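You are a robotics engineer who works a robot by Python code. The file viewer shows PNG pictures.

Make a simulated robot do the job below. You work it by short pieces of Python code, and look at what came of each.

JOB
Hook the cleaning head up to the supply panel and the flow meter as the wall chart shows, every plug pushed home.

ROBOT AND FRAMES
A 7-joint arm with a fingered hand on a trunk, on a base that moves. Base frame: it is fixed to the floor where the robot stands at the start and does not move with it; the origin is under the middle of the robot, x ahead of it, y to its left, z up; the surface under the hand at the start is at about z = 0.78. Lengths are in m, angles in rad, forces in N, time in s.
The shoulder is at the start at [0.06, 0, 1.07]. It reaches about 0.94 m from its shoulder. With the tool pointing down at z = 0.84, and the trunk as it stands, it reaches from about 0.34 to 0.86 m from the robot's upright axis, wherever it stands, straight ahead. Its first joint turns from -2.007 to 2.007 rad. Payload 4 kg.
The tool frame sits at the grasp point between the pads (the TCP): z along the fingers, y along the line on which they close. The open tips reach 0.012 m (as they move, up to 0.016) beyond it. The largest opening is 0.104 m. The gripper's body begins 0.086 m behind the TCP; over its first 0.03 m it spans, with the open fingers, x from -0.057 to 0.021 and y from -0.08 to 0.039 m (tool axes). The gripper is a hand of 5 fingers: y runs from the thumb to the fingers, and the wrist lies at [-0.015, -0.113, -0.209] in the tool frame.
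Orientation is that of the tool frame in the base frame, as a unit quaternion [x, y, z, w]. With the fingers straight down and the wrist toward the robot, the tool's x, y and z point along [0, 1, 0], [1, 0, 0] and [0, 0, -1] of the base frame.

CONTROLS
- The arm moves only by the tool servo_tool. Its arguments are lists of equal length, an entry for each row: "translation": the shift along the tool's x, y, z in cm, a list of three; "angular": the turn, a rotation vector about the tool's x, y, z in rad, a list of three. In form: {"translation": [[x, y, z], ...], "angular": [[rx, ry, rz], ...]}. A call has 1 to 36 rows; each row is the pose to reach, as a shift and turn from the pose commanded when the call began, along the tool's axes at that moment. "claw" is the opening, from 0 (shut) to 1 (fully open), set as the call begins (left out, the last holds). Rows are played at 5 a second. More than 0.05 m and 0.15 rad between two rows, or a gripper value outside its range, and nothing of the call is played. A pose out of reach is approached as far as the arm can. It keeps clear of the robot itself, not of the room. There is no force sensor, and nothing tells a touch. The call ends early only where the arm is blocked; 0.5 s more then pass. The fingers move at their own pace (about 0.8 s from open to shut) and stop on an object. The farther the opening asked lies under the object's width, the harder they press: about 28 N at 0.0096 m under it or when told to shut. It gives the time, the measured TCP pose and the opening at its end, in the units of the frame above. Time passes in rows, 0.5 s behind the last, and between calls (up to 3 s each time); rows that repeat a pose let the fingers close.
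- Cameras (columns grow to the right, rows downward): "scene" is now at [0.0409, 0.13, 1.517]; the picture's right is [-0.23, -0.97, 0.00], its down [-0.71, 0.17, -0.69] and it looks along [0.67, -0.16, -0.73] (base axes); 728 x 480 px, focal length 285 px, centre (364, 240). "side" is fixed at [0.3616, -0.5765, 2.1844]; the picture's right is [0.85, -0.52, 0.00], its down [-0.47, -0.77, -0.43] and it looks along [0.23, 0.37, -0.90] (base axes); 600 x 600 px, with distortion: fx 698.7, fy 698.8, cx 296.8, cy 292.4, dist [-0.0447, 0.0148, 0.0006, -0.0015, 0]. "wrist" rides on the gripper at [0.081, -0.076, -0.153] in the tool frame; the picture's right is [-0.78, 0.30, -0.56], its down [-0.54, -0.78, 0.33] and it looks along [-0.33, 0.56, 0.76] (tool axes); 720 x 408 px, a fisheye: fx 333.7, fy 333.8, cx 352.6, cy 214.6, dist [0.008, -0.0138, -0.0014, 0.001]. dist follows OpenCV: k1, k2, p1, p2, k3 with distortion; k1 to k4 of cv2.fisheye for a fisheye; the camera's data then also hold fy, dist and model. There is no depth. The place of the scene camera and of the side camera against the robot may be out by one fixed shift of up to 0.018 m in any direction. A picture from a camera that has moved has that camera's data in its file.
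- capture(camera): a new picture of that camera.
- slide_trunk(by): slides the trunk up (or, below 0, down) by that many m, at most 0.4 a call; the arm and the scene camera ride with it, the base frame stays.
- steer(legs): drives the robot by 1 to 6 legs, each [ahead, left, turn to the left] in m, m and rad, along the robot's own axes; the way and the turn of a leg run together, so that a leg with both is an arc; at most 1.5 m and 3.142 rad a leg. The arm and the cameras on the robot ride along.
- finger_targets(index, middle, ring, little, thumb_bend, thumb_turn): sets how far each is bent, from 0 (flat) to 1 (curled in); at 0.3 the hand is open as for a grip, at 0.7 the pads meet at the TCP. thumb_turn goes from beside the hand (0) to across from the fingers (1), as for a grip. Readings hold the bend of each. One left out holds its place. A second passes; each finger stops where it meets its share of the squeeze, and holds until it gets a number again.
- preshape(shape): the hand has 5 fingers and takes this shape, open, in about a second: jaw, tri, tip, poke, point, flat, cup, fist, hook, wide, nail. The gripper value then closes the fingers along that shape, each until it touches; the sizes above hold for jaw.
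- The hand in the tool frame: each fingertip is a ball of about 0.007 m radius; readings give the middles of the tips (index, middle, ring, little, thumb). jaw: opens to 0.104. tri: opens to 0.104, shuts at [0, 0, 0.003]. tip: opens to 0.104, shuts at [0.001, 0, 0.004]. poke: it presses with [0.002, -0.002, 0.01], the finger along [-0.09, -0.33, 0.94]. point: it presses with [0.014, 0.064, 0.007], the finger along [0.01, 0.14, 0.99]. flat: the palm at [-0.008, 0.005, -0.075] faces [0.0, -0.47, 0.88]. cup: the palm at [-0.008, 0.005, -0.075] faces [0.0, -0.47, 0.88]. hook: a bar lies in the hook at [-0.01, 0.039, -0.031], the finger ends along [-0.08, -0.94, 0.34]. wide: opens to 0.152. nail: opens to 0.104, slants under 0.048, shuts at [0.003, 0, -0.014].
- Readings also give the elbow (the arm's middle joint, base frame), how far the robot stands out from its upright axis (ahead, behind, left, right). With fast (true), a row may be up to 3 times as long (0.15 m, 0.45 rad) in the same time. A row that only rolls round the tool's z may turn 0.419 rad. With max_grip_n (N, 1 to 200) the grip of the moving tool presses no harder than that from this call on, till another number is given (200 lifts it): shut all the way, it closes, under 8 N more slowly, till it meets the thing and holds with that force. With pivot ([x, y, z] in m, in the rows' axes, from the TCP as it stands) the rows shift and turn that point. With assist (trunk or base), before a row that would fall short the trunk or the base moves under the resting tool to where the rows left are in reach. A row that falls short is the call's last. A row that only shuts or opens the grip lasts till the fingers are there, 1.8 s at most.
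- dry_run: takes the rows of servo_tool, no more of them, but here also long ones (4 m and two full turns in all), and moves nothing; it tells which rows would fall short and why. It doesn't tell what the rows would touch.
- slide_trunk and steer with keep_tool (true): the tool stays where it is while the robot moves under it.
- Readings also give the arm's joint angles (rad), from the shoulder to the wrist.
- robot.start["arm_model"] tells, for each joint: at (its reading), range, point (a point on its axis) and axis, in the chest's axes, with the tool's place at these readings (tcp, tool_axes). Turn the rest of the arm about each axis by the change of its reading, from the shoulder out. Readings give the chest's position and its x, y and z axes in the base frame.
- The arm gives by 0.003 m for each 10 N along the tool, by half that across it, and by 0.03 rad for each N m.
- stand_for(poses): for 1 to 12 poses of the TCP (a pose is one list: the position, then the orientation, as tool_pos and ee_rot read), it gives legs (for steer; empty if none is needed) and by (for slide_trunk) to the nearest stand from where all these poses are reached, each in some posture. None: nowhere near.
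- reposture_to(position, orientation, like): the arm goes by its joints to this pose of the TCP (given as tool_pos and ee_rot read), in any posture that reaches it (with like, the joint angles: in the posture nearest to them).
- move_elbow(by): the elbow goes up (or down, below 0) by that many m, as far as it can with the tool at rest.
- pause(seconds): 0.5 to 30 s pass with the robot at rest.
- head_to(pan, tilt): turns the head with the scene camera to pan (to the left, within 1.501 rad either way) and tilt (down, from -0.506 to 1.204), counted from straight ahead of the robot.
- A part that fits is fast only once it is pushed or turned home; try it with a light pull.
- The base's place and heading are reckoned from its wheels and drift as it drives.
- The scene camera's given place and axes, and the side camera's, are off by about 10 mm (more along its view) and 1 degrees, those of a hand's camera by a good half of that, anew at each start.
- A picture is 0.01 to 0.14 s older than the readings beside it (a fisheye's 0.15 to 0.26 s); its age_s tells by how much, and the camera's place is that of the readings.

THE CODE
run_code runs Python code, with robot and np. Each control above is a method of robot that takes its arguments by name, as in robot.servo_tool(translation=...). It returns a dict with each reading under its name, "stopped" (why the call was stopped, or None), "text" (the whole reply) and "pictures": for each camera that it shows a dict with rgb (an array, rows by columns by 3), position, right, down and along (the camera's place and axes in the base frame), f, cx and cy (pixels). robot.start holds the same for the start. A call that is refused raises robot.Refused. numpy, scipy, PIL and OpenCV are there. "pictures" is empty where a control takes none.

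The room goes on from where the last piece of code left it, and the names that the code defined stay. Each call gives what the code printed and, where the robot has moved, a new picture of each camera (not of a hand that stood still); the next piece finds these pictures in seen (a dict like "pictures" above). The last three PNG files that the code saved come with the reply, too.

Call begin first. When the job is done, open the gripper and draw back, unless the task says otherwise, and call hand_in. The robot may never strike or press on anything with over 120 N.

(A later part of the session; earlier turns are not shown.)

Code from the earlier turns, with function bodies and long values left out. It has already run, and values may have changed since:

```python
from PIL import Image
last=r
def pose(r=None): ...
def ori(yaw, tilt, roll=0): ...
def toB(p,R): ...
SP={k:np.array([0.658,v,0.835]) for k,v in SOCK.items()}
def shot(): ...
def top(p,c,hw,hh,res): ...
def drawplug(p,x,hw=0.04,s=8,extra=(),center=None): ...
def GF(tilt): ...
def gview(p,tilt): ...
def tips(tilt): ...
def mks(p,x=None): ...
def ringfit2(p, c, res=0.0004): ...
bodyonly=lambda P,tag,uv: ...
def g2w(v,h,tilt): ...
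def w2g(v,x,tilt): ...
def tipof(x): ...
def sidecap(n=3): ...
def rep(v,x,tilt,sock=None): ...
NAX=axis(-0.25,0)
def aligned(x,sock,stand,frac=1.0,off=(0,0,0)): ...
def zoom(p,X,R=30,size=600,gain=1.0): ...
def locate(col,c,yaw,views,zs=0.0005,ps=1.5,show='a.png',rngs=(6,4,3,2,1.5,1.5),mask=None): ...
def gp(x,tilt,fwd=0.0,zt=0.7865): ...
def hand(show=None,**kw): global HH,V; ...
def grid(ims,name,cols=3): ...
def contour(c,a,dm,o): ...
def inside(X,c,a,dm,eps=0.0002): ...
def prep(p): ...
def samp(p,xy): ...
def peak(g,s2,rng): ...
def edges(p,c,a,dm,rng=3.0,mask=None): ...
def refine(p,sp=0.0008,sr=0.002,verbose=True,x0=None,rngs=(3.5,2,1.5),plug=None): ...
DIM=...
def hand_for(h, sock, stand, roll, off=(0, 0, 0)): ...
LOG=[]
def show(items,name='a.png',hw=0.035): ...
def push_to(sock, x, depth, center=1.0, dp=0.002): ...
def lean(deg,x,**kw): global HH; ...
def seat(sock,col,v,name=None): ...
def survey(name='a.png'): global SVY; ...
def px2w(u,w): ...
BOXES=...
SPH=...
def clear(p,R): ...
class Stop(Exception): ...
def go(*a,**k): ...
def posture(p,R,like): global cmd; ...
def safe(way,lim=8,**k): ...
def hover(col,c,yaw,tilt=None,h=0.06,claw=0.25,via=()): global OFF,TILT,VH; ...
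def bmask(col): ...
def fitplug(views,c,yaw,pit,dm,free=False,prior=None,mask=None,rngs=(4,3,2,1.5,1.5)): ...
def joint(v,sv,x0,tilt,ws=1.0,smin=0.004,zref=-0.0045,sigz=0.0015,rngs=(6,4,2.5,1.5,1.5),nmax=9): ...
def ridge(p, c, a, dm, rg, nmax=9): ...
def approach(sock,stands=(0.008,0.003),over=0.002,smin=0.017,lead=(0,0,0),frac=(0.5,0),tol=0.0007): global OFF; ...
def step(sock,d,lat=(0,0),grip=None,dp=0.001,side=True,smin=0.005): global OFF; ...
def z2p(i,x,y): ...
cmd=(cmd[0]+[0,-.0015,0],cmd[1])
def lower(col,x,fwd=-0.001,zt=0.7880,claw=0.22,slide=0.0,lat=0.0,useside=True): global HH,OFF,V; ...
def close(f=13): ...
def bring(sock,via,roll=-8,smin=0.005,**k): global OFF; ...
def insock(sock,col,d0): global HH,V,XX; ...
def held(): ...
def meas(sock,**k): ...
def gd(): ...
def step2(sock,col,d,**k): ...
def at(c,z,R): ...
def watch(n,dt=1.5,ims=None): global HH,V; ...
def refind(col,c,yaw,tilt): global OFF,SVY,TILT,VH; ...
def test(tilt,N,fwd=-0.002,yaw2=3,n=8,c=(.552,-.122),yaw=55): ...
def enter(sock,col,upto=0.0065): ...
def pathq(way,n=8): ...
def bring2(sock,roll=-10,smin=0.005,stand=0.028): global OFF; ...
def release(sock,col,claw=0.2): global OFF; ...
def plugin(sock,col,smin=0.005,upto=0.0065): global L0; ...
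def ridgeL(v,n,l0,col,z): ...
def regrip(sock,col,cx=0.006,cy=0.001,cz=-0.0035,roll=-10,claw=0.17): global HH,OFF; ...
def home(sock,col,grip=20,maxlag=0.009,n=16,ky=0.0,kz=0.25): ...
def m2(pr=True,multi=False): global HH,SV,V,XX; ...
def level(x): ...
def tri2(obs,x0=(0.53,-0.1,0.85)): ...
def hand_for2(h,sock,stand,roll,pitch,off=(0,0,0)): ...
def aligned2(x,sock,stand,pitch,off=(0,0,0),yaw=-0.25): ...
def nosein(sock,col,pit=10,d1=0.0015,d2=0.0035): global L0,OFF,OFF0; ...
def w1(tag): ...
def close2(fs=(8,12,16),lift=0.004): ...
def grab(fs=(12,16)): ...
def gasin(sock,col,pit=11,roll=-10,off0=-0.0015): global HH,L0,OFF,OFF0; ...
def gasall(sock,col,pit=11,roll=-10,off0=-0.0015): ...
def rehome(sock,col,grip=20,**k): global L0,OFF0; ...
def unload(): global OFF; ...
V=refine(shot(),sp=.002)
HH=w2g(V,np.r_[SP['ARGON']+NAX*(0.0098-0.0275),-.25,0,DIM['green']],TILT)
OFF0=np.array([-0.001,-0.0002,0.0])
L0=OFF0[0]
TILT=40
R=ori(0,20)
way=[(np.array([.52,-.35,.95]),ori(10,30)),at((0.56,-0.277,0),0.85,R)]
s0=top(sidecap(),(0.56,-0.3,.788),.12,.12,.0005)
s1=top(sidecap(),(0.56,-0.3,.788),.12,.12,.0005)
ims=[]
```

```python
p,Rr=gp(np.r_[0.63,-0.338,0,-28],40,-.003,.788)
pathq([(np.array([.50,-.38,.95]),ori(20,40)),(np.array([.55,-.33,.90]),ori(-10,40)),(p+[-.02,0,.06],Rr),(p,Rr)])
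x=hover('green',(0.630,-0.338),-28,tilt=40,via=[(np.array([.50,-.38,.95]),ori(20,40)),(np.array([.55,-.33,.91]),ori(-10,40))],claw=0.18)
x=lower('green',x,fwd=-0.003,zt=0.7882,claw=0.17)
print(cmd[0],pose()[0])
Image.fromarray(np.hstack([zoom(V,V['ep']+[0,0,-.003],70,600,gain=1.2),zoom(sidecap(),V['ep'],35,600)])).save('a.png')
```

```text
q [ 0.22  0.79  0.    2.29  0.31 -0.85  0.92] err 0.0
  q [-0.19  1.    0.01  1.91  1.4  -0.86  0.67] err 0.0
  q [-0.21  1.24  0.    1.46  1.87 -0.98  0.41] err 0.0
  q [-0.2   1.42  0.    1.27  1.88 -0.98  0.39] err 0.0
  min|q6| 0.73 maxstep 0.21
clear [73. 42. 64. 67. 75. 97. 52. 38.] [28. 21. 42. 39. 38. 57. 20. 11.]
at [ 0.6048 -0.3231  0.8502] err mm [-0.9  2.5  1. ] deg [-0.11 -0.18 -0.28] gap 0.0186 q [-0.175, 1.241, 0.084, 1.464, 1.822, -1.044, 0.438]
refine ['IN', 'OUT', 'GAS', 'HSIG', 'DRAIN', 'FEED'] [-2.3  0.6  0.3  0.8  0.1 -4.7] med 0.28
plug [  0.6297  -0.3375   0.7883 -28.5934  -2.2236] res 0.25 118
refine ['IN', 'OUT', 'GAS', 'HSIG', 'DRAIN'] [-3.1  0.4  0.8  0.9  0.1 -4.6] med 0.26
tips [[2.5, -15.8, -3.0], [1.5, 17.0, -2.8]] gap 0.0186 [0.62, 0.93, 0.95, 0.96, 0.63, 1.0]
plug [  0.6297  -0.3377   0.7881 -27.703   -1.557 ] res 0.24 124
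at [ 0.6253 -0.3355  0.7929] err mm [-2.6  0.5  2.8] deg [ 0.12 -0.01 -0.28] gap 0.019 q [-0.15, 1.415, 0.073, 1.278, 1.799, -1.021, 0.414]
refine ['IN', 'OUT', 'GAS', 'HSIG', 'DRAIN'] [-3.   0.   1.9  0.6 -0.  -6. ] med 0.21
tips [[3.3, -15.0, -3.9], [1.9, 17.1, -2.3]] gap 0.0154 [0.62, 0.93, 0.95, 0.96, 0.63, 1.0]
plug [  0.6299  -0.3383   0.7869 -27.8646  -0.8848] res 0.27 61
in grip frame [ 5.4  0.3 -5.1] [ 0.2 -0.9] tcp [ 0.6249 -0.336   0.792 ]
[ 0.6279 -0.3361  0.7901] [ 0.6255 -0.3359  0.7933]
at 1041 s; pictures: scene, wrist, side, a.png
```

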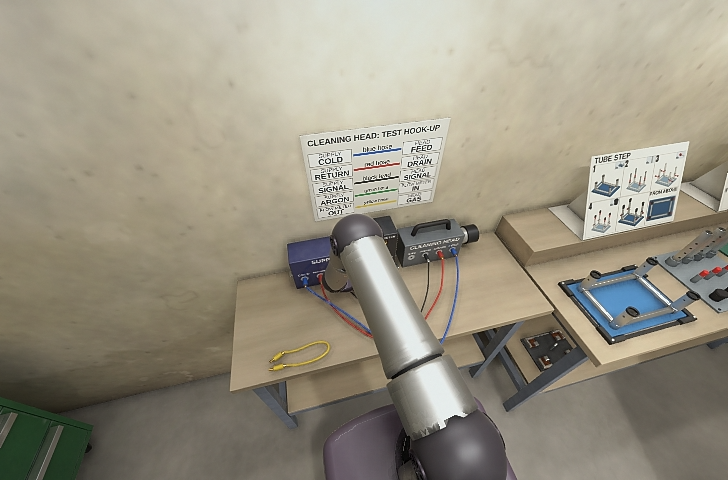

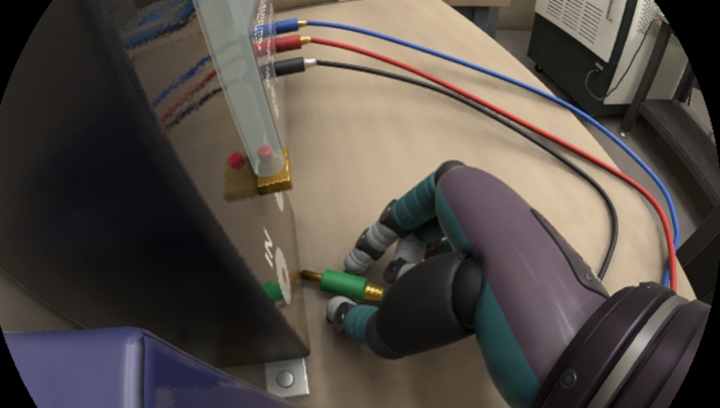

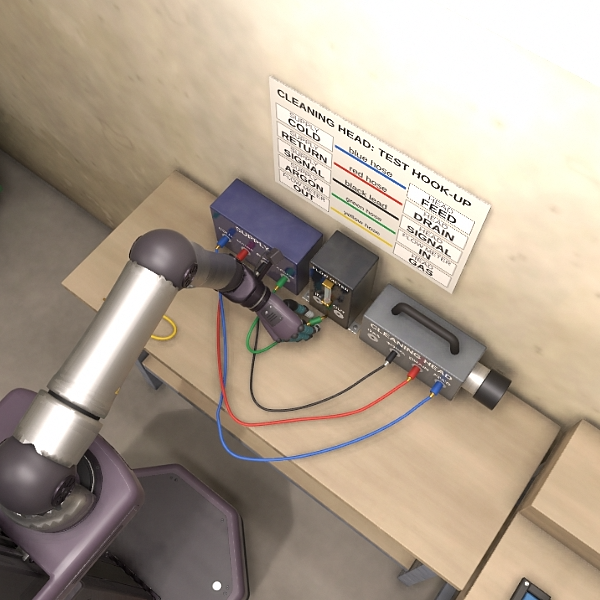

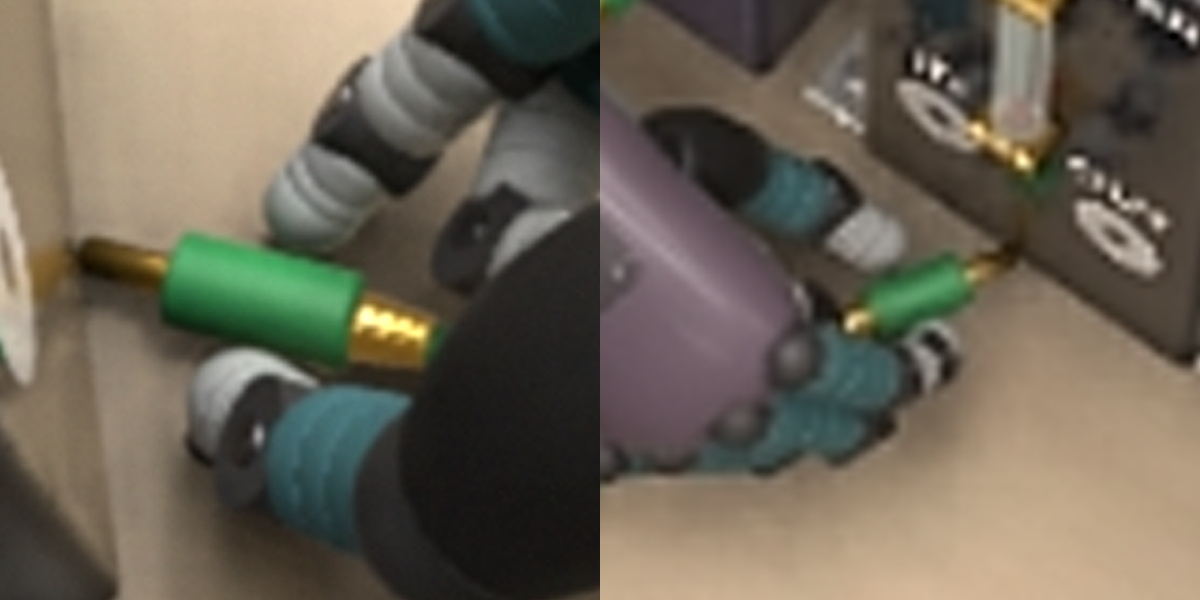

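```python
def grab(fs=(12,16),back=(0,0,0)):
    b=np.array(back,float)
    go((cmd[0],None),claw=0.0,max_grip_n=5,hold=3,quiet=True)
    go([(cmd[0],None),(cmd[0],None),(cmd[0]+[0,0,.003]+b*.6,None),(cmd[0]+[0,0,.007]+b,None)],claw=0.0,max_grip_n=8,dp=0.006,quiet=True);tips(TILT)
    for f in fs:
        if not held(): break
        go((cmd[0],None),claw=0.0,max_grip_n=f,hold=0,quiet=True)
    tips(TILT);return held()
def gasall(sock,col,pit=11,roll=-10,off0=-0.0015):
    global OFF0,L0
    n0=len(LOG)
    ok=gasin(sock,col,pit,roll,off0)
    if ok:
        for i in range(2):
            if (tipof(XX)-SP[sock])[0]>0.005: break
            step2(sock,col,0.002,dp=0.002)
        ok=(tipof(XX)-SP[sock])[0]>0.004
    if ok:
        et=TILT-HH[4];print('eff tilt',et)
        if et<32: lean(35-et,XX)
        OFF0[0]=L0=off0
        ok=home(sock,col,grip=25,maxlag=0.0082);print(ok,gd(),last['clock'])
    show([e for e in LOG[n0:] if e[2] is not None][-2:],hw=.028)
    Image.fromarray(np.hstack([drawplug(V,XX,hw=.04),zoom(sidecap(),SP[sock],22)])).save('b.png')
    return ok
h=HH.copy();h[1:5]=(0,-.005,0,0)
for st in (0.011,-0.015): print(clear(*hand_for2(h,'IN',st,-10,0)))
go((cmd[0]+[0,0,.0016],None),quiet=True,hold=1)
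if grab(back=(-.008,0,0)): ok=gasall('IN','green',pit=5,off0=-0.002)
```

```text
[ 92.  59.  85.  51.  70. 141.  36.  44.]
[ 75.  33.  59.  25.  46. 121.  10.  18.]
tips [[3.7, -11.3, -2.7], [2.1, 12.1, -2.5]] gap 0.0062 [0.65, 0.98, 0.99, 1.0, 0.68, 1.0]
tips [[3.7, -11.3, -2.7], [2.8, 11.8, -1.7]] gap 0.0068 [0.66, 1.0, 1.0, 1.0, 0.67, 1.0]
tips [[3.7, -11.3, -2.7], [2.8, 11.8, -1.7]] gap 0.0069 [0.66, 1.0, 1.0, 1.0, 0.67, 1.0]
refine ['ARGON', 'IN', 'OUT', 'GAS', 'HSIG', 'DRAIN'] [ -2.6   0.4  -0.4   5.3   0.3 -10. ] med 0.14
wrist:c(grip) [ 5.3  0.7 -4.3] yaw,pit(grip) [-2.9 -1.7] | W yaw,pit [-3.8  4.8] tip-sock [-11.9  -0.8  -0.5]
both: c(grip) [ 5.4  0.6 -4.6] yaw,pit(grip) [-2.8 -1.2] | W yaw,pit [-3.6  5.2] tip-sock [-11.8  -0.9  -0.5]
1047.8 23.1
refine ['ARGON', 'IN', 'OUT', 'GAS', 'HSIG', 'DRAIN', 'FEED'] [ -3.8   0.3   0.    1.   -0.4 -10.3] med 0.14
wrist:c(grip) [ 5.2  0.7 -4.5] yaw,pit(grip) [-3.2 -1.7] | W yaw,pit [-0.8  3.7] tip-sock [-4.3 -0.1  0.3]
both: c(grip) [ 5.   1.  -3.9] yaw,pit(grip) [-3.2 -1.9] | W yaw,pit [-0.8  3.5] tip-sock [-4.5  0.3  0.7]
tips [[2.7, -10.0, -2.4], [1.2, 11.2, -2.7]] gap 0.0043 [0.66, 1.0, 1.0, 1.0, 0.68, 1.0]
1051.0 depth 4.3 c-axis [-1.8 -0.2] ang [4.  0.6] lag [-0.8 -2.   0.8] grip c [ 3.2  1.3 -4.6] [ 0.5 -0.7]
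depth 4.4 c-axis [-1.5 -0.4] ang [3.5 1. ] lag [-6.3 -1.   0.9] grip c [ 2.9  1.  -5. ] tips [[2.7, -10.0, -2.4], [1.2, 11.2, -2.7]]
depth 4.4 c-axis [-1.5 -0. ] ang [3.4 0.2] lag [-7.4 -1.4  0.8] grip c [ 2.1  1.3 -4.4] tips [[2.7, -10.0, -2.4], [1.2, 11.2, -2.7]]
eff tilt 41.176349236398515
depth 5.3 c-axis [-1.  -0.1] ang [2.3 0.3] lag [-8.4 -0.6  1.2] grip c [ 2.   1.7 -4.3] tips [[3.6, -8.6, -2.2], [1.2, 11.2, -2.7]]
depth 5.5 c-axis [-1.  -0.4] ang [2.6 0.9] lag [-10.   -0.2   1.1] grip c [ 1.8  1.9 -4. ] tips [[3.6, -8.6, -2.2], [1.4, 11.2, -2.6]]
depth 5.6 c-axis [-1.4 -0.2] ang [3.4 0.6] lag [-11.1   0.2   2.6] grip c [ 1.   1.6 -4.6] tips [[3.6, -8.6, -2.2], [0.5, 10.2, -2.1]]
lag/slip limit
False 19.1 1055.0
at 1055 s; pictures: scene, wrist, side, a.png, b.png
```

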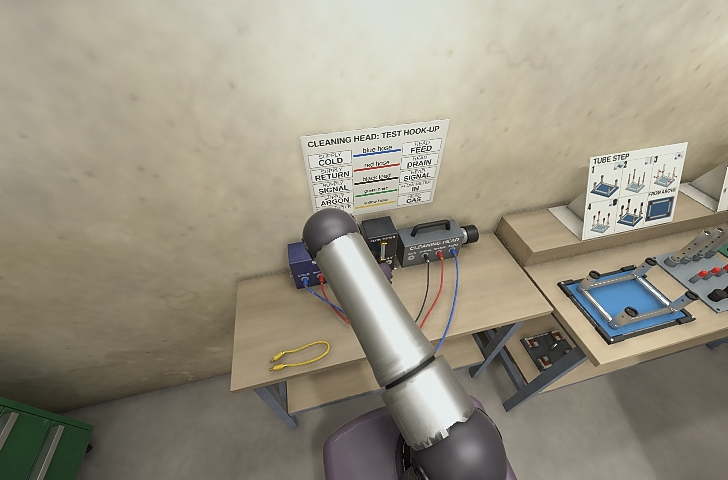

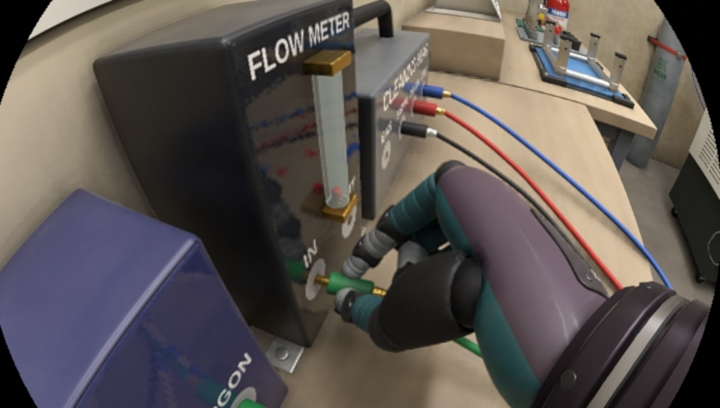

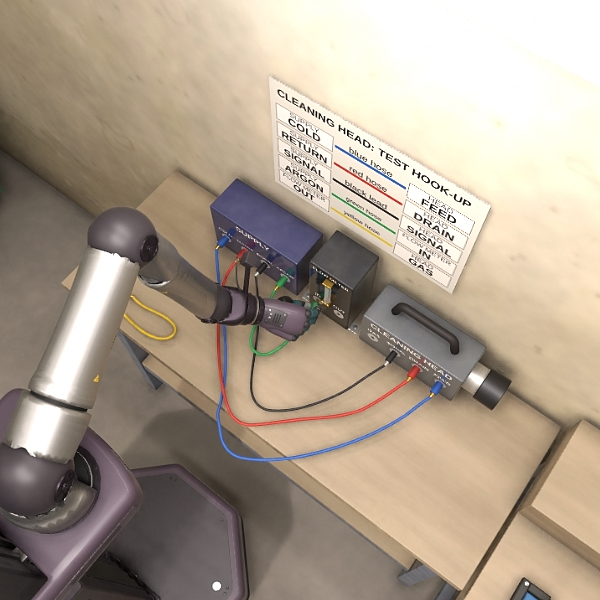

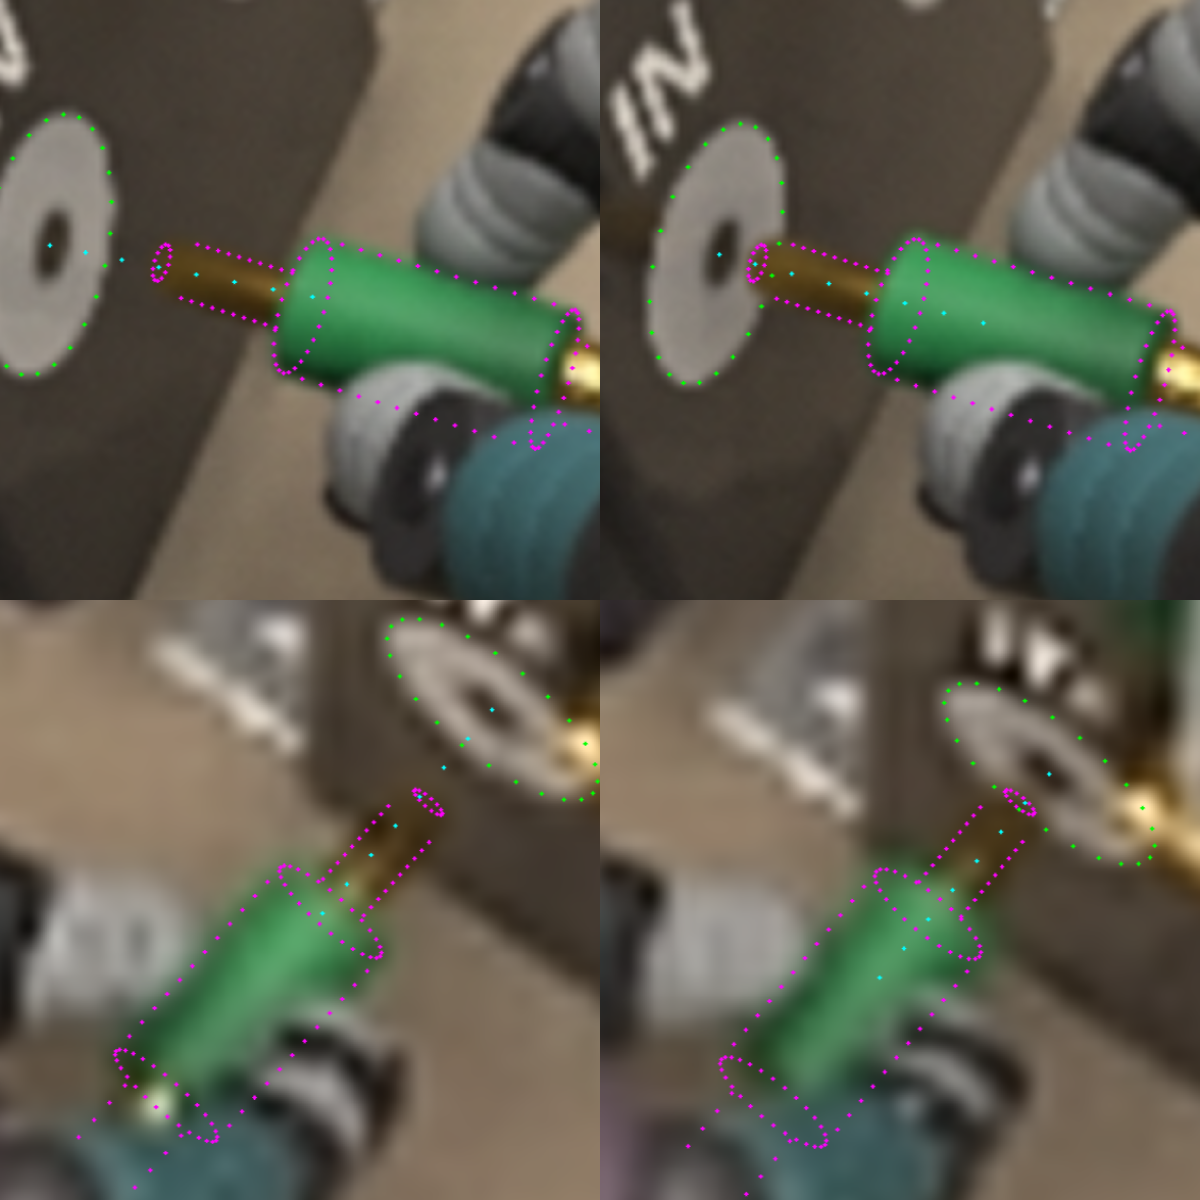

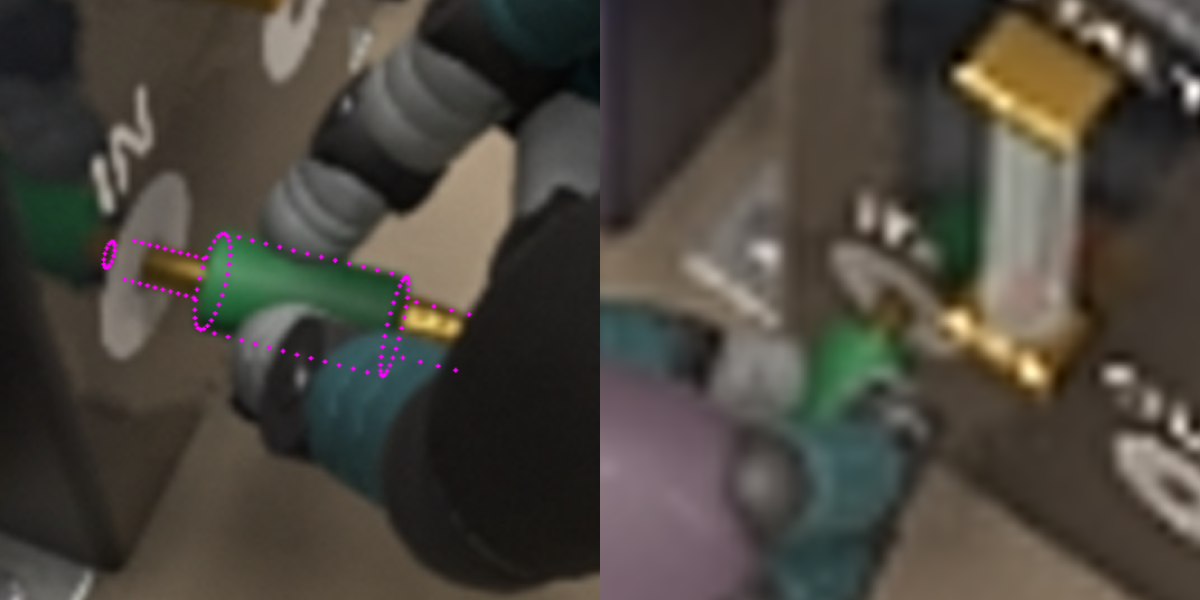

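```python
OFF0=np.array([-0.0035,0.0003,0.0]);L0=OFF0[0]
x=step2('IN','green',-0.005,dp=0.003)
OFF=V['off'].copy()
x=meas('IN',smin=0.005,nmax=SP['IN'][0]-0.0015,sp=0.0015)
print('c-axis',((x[:3]-SP['IN'])[1:]*1000).round(1))
show(LOG[-1:],hw=.028)
```

```text
depth 5.5 c-axis [-1.2 -0.1] ang [3.1 0.2] lag [-6.4  0.3  2.9] grip c [ 1.2  1.7 -4.8] tips [[3.6, -8.6, -2.2], [0.1, 10.1, -3.6]]
refine ['ARGON', 'IN', 'OUT', 'GAS', 'HSIG', 'DRAIN', 'FEED'] [-6.4  0.3  2.9  2.9  1.4 -3.8] med 0.23
wrist:c(grip) [ 1.3  1.4 -5.3] yaw,pit(grip) [-0.2 -0.1] | W yaw,pit [3.4 1.2] tip-sock [ 5.7  0.1 -0. ]
both: c(grip) [ 1.3  1.4 -5.3] yaw,pit(grip) [-0.4 -1.1] | W yaw,pit [3.  0.3] tip-sock [ 5.7 -0.1 -0.5]
c-axis [-1.6 -0.6]
at 1056 s; pictures: scene, wrist, side, a.png
```

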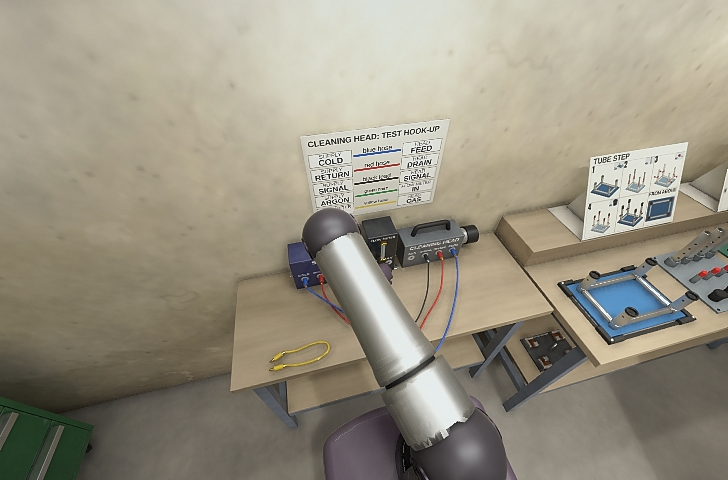

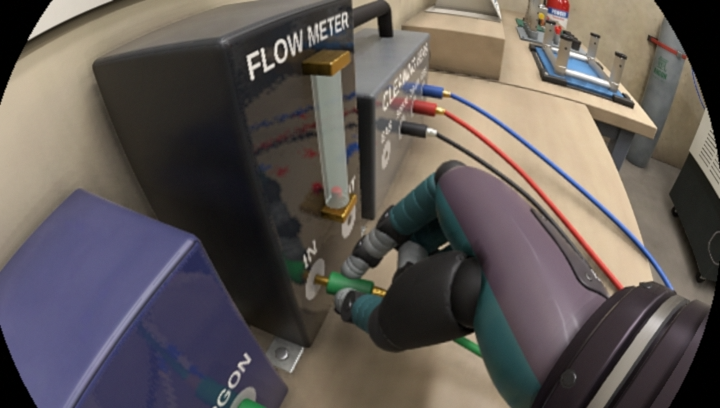

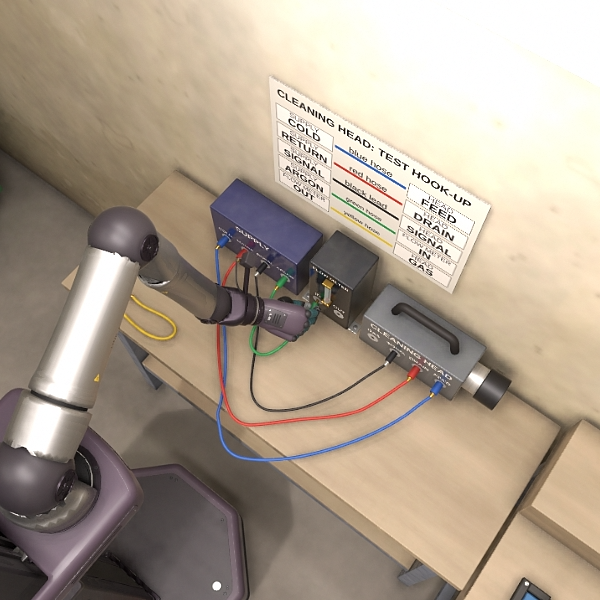

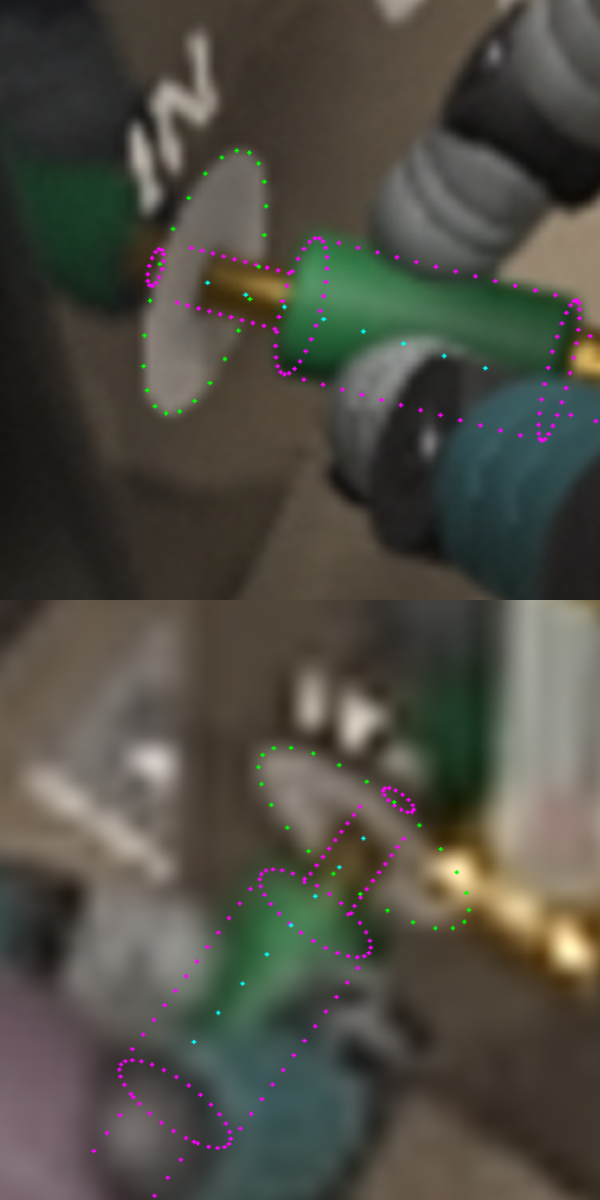

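```python
x=step2('IN','green',-0.001,lat=(0.0022,0.0022),dp=0.002)
x=step2('IN','green',0.002,lat=(-np.clip((x[:3]-SP['IN'])[1],-.001,.001),0.0),dp=0.002)
x=step2('IN','green',0.002,lat=(-np.clip((x[:3]-SP['IN'])[1],-.001,.001),0.0),dp=0.002)
Image.fromarray(np.hstack([drawplug(V,XX,hw=.04),zoom(sidecap(),SP['IN'],22)])).save('b.png')
```

```text
depth 5.6 c-axis [-1.4 -0.4] ang [3.7 0.8] lag [-5.8 -1.6  1.1] grip c [ 1.6  1.3 -5.6] tips [[3.6, -8.6, -2.2], [0.1, 10.1, -3.6]]
depth 5.6 c-axis [-1.3  0.1] ang [ 3.3 -0.2] lag [-7.6 -2.3  1.5] grip c [ 1.4  1.2 -5.5] tips [[3.6, -8.6, -2.2], [0.7, 9.4, -4.0]]
depth 6.0 c-axis [-1.4 -0.4] ang [3.7 0.8] lag [-8.9 -2.9  1.6] grip c [ 1.2  0.7 -6.1] tips [[2.7, -10.1, -2.3], [0.7, 9.4, -4.0]]
at 1058 s; pictures: scene, wrist, side, b.png
```

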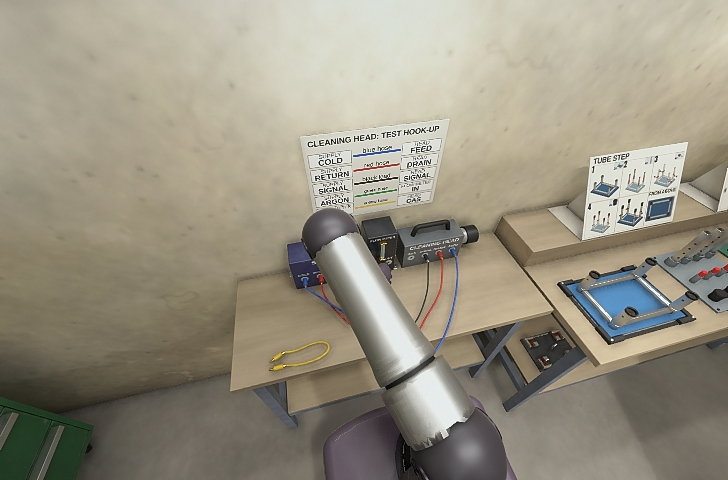

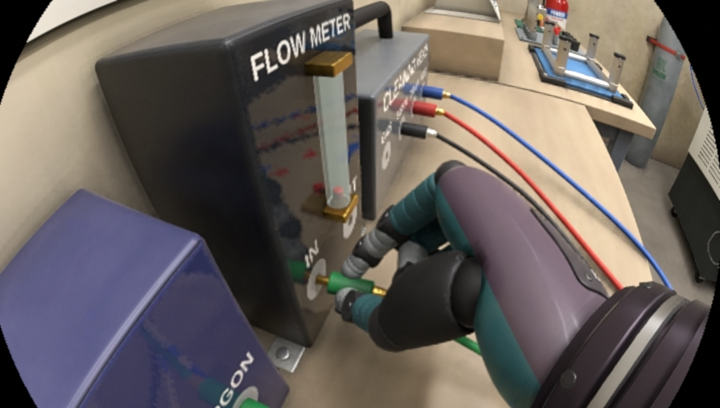

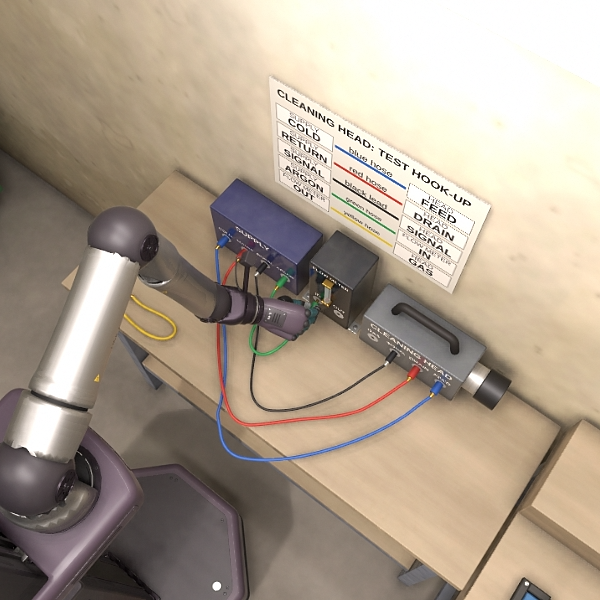

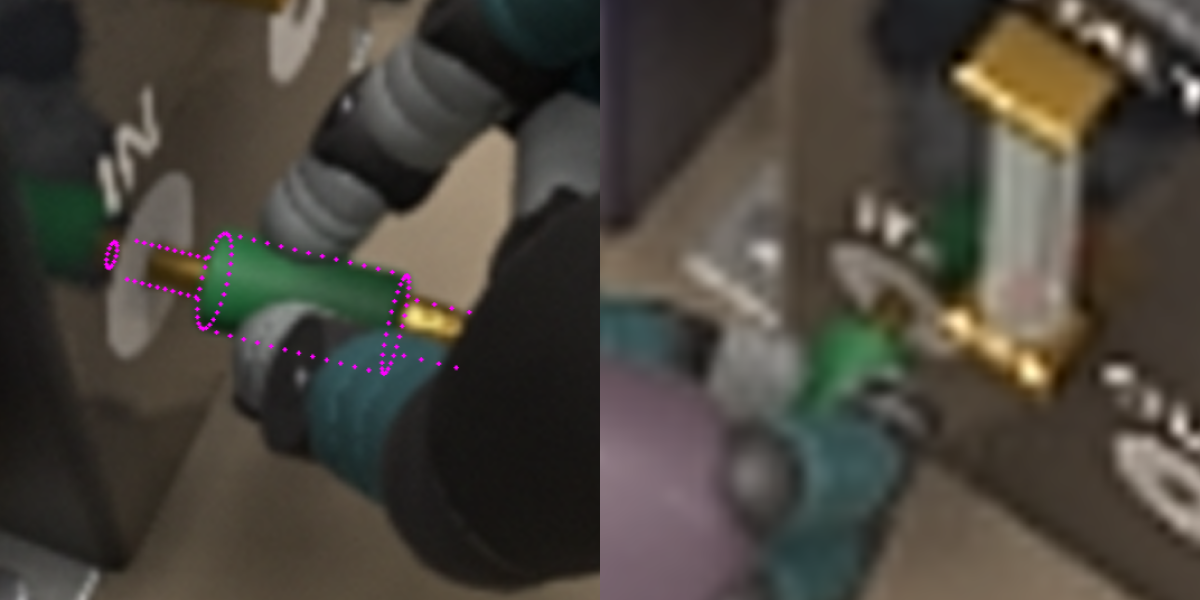

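```python
e=V['off'][:3]-OFF0;print(e)
go((cmd[0]+e*np.array([0.9,1,.7]),None),dp=0.003,hold=1,quiet=True)
go((cmd[0],None),claw=0.17,max_grip_n=200,hold=3,quiet=True)
OFF=np.r_[pose()[0]-cmd[0],0,0,0];print(OFF)
V=refine(shot(),sp=.002);OFF=V['off'].copy()
HH=w2g(V,np.r_[SP['IN']+NAX*(0.006-0.0275),-.25,0,DIM['green']],TILT);print(HH[:5])
x=insock('IN','green',.006);print('depth %.1f'%((tipof(x)-SP['IN'])[0]*1000),'c-axis',((x[:3]-SP['IN'])[1:]*1000).round(1),'ang',x[3:5].round(1),HH[:5])
Image.fromarray(np.hstack([drawplug(V,XX,hw=.04),zoom(sidecap(),SP['IN'],22)])).save('b.png')
```

```text
[-0.0054 -0.0032  0.0016]
[-0.0019  0.0004  0.0004  0.      0.      0.    ]
refine ['ARGON', 'IN', 'OUT', 'GAS', 'HSIG', 'DRAIN', 'FEED'] [-2.2 -0.2  0.2  0.1 -0.  -0.1] med 0.21
[-0.0006  0.0027 -0.0051 -3.7966 -2.0049]
depth 6.2 c-axis [ 0.3 -0.2] ang [-1.2  0.8] [-0.0004  0.0029 -0.0052 -4.819  -1.3931]
at 1061 s; pictures: scene, wrist, side, b.png
```

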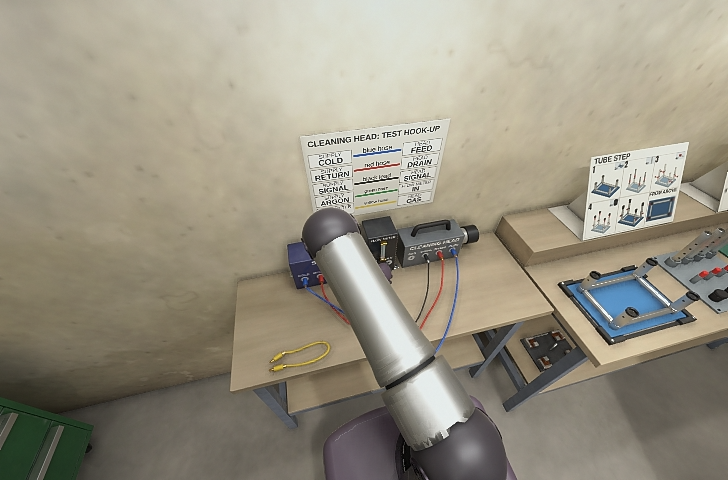

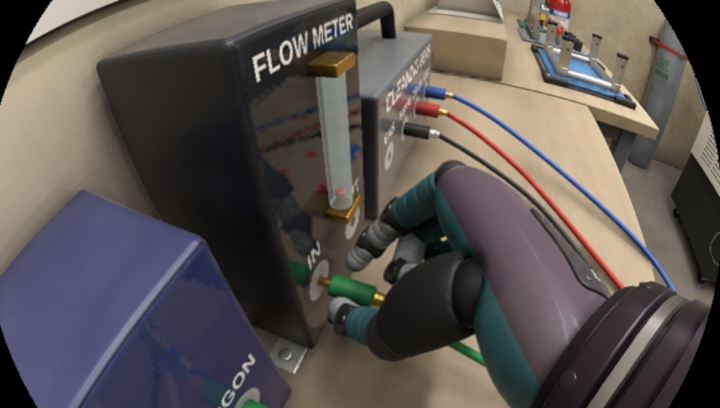

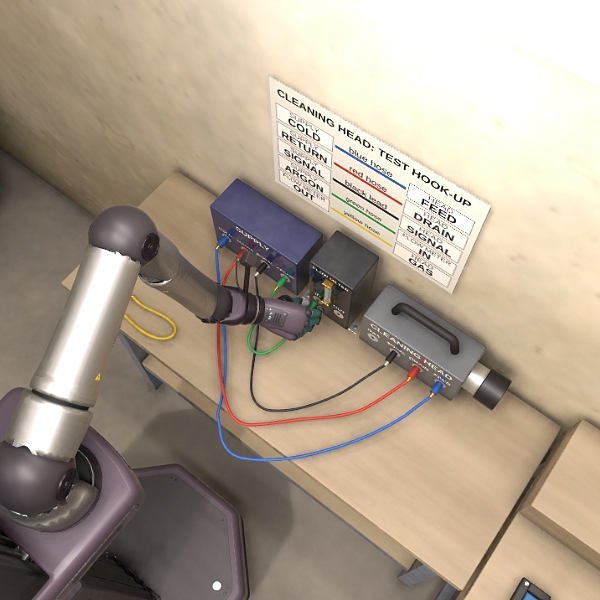

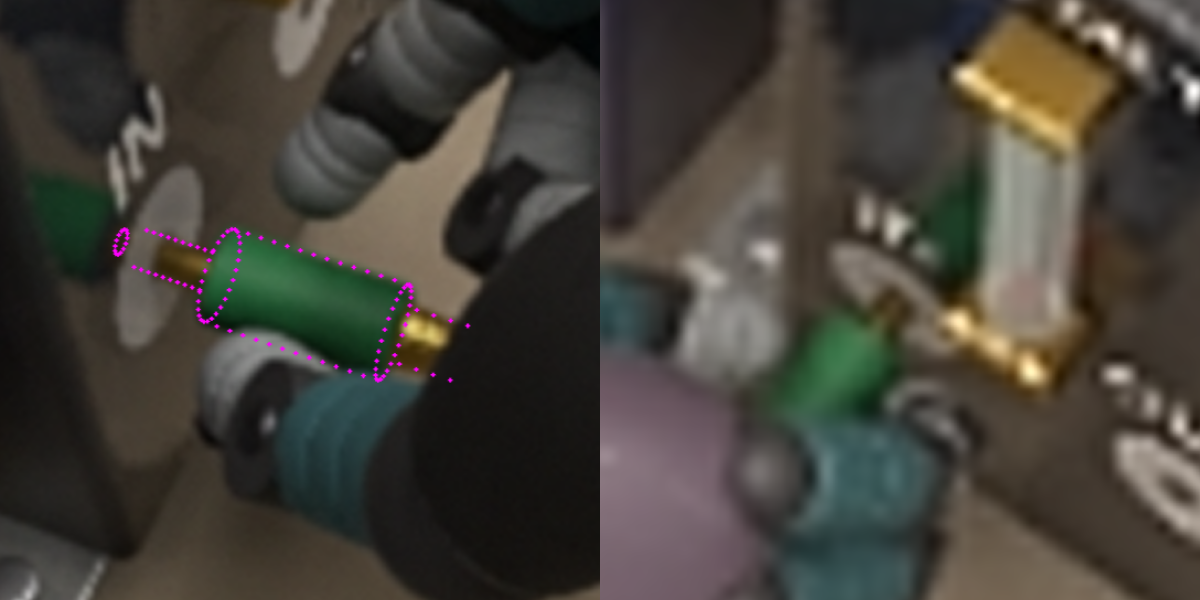

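```python
def rehome(sock,col,grip=25,cx=0.007,cy=0.0005,cz=-0.0022,maxlag=0.010):
    global OFF0,L0,OFF,HH
    x=regrip(sock,col,cx=cx,cy=cy,cz=cz)
    e=HH[:3]-np.array([cx,cy,cz])
    if np.abs(e).max()>0.004: print('odd');return False
    if np.abs(e).max()>0.0007:
        M=cmd[1]@GF(TILT).T;go((cmd[0]+M@e,None),hold=1,quiet=True);HH[:3]-=e
        x=insock(sock,col,(tipof(x)-SP[sock])[0]);OFF=V['off'].copy();print('grip c',(HH[:3]*1000).round(1),HH[3:5].round(1),'off',(OFF*1000).round(1))
    OFF0=OFF[:3].copy();OFF0[0]=min(OFF0[0],-0.001);L0=OFF0[0]
    go((cmd[0],None),claw=0.0,max_grip_n=8,hold=3,quiet=True);tips(TILT)
    ok=home(sock,col,grip=grip,maxlag=maxlag);print(ok,gd(),last['clock'])
    Image.fromarray(np.hstack([drawplug(V,XX,hw=.04),zoom(sidecap(),SP[sock],22)])).save('b.png')
    return ok
ok=rehome('IN','green')
```

```text
open: depth 6.0 grip c [ 6.6  0.8 -2. ] off [-2.  -0.3 -0.1  3.8 -0.5  1.1]
tips [[2.1, -16.0, -2.5], [1.6, 16.6, -1.6]] gap 0.0174 [0.62, 0.93, 0.95, 0.96, 0.62, 1.0]
tips [[3.9, -9.7, -2.0], [1.4, 13.8, -2.7]] gap 0.0093 [0.67, 1.0, 1.0, 1.0, 0.65, 1.0]
depth 6.6 c-axis [ 1.1 -0.4] ang [-3.4  1.3] lag [-3.8 -0.5  0.7] grip c [ 7.   1.9 -3. ] tips [[3.5, -8.4, -2.5], [0.8, 12.4, -1.1]]
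depth 6.5 c-axis [ 0.8 -0.3] ang [-2.7  1.1] lag [-5.3 -0.7  0.8] grip c [ 6.4  1.9 -3. ] tips [[3.5, -8.4, -2.5], [1.4, 12.4, -2.0]]
depth 7.7 c-axis [ 0.7 -0.4] ang [-2.4  1.2] lag [-6.1 -0.3  0.8] grip c [ 6.4  1.7 -3. ] tips [[3.7, -10.1, -2.5], [1.1, 12.3, -1.6]]
depth 7.9 c-axis [ 0.4 -0.4] ang [-1.6  1.4] lag [-7.5 -0.5  0.9] grip c [ 6.   1.6 -2.8] tips [[3.7, -10.1, -2.5], [1.1, 12.5, -2.2]]
depth 7.9 c-axis [ 0.3 -0.1] ang [-1.6  0.6] lag [-9.1 -0.6  1.3] grip c [ 5.5  1.8 -2.5] tips [[3.7, -10.1, -2.5], [1.1, 12.5, -2.2]]
depth 8.0 c-axis [ 0.5 -0.1] ang [-1.9  0.6] lag [-10.8  -0.4   1.6] grip c [ 5.4  1.9 -2.3] tips [[3.7, -10.1, -2.5], [-0.0, 12.3, -2.9]]
depth 8.1 c-axis [0.2 0. ] ang [-1.2  0.2] lag [-11.8  -0.6   2.4] grip c [ 4.4  2.  -2.5] tips [[3.1, -9.1, -2.5], [-0.0, 12.3, -2.9]]
depth 8.0 c-axis [ 0.1 -0.3] ang [-0.6  1.1] lag [-13.3  -0.2   2.8] grip c [ 3.9  1.7 -3.1] tips [[3.1, -9.1, -2.5], [-0.8, 11.1, -3.5]]
lag/slip limit
False 20.6 1073.2
at 1073 s; pictures: scene, wrist, side, b.png
```

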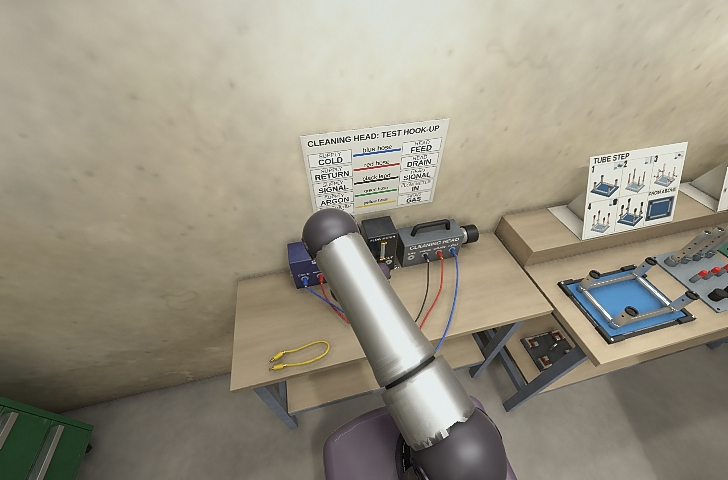

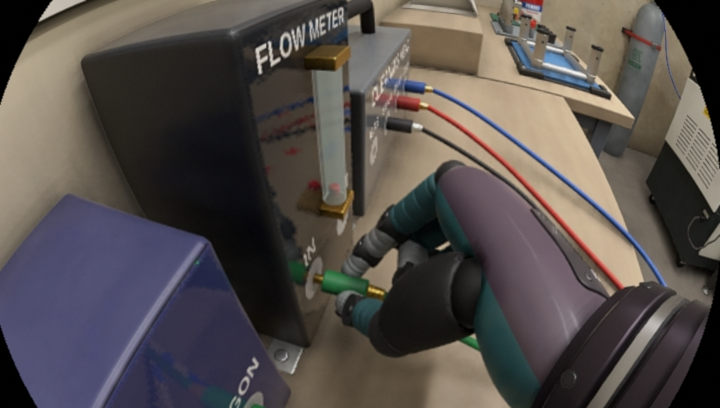

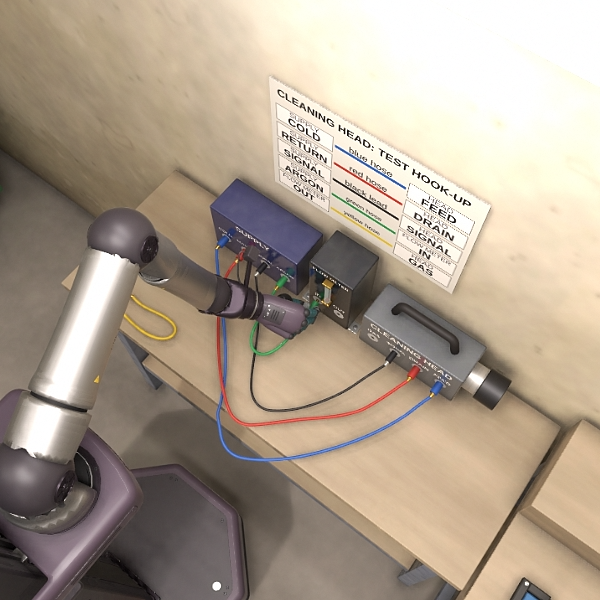

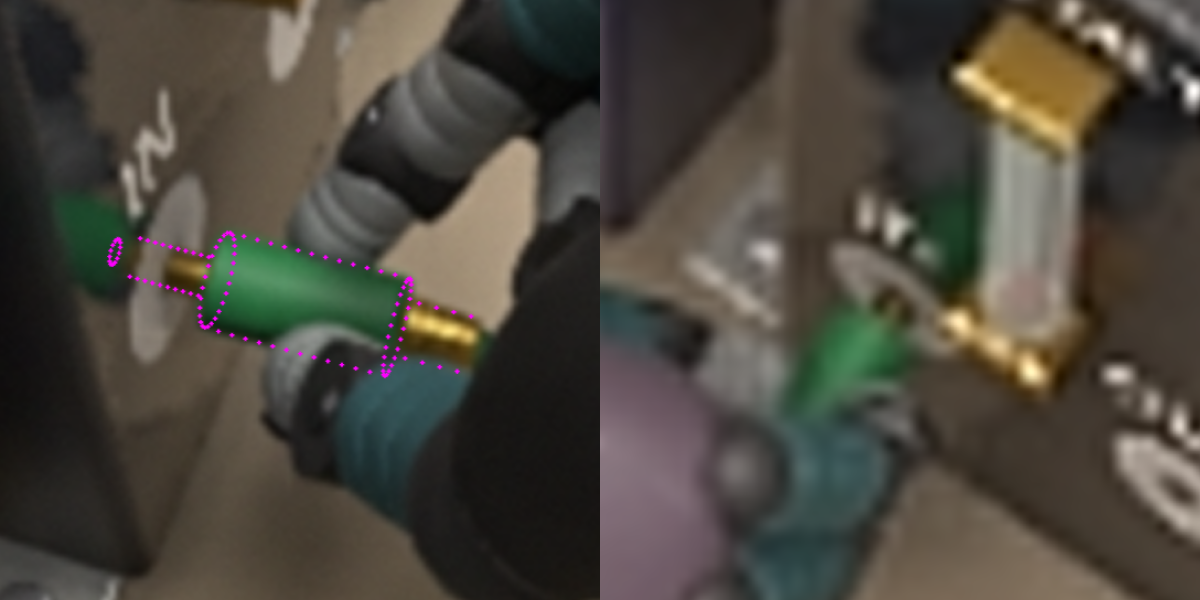

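```python
def wiggle(sock,col,d=0.0,r=0.0018,n=8):
    global OFF
    c=cmd[0]+NAX*d
    way=[(c+np.array([0,np.cos(a),np.sin(a)])*r,None) for a in np.arange(n+1)*2*np.pi/n]+[(c,None)]
    go(way,dp=0.005,hold=0,quiet=True)
    OFF=V['off'].copy();OFF[0]=(pose()[0]-cmd[0])[0]
    x=insock(sock,col,(tipof(XX)-SP[sock])[0])
    f=np.array(last['fingertips'])[[0,4]]@GF(TILT).T*1000
    print('wiggle depth %.1f'%((tipof(x)-SP[sock])[0]*1000),'c-axis',((x[:3]-SP[sock])[1:]*1000).round(1),'ang',x[3:5].round(1),'lag',(V['off'][:3]*1000).round(1),'grip c',(HH[:3]*1000).round(1),'tips',f.round(1).tolist())
    return x
x=wiggle('IN','green',-0.002)
Image.fromarray(np.hstack([drawplug(V,XX,hw=.04),zoom(sidecap(),SP['IN'],22)])).save('b.png')
```

```text
wiggle depth 8.2 c-axis [0.2 0.1] ang [-1.1 -0.1] lag [-11.   -0.1   3.4] grip c [ 3.7  1.7 -3.3] tips [[3.1, -9.1, -2.5], [-0.8, 11.1, -3.5]]
at 1076 s; pictures: scene, wrist, side, b.png
```

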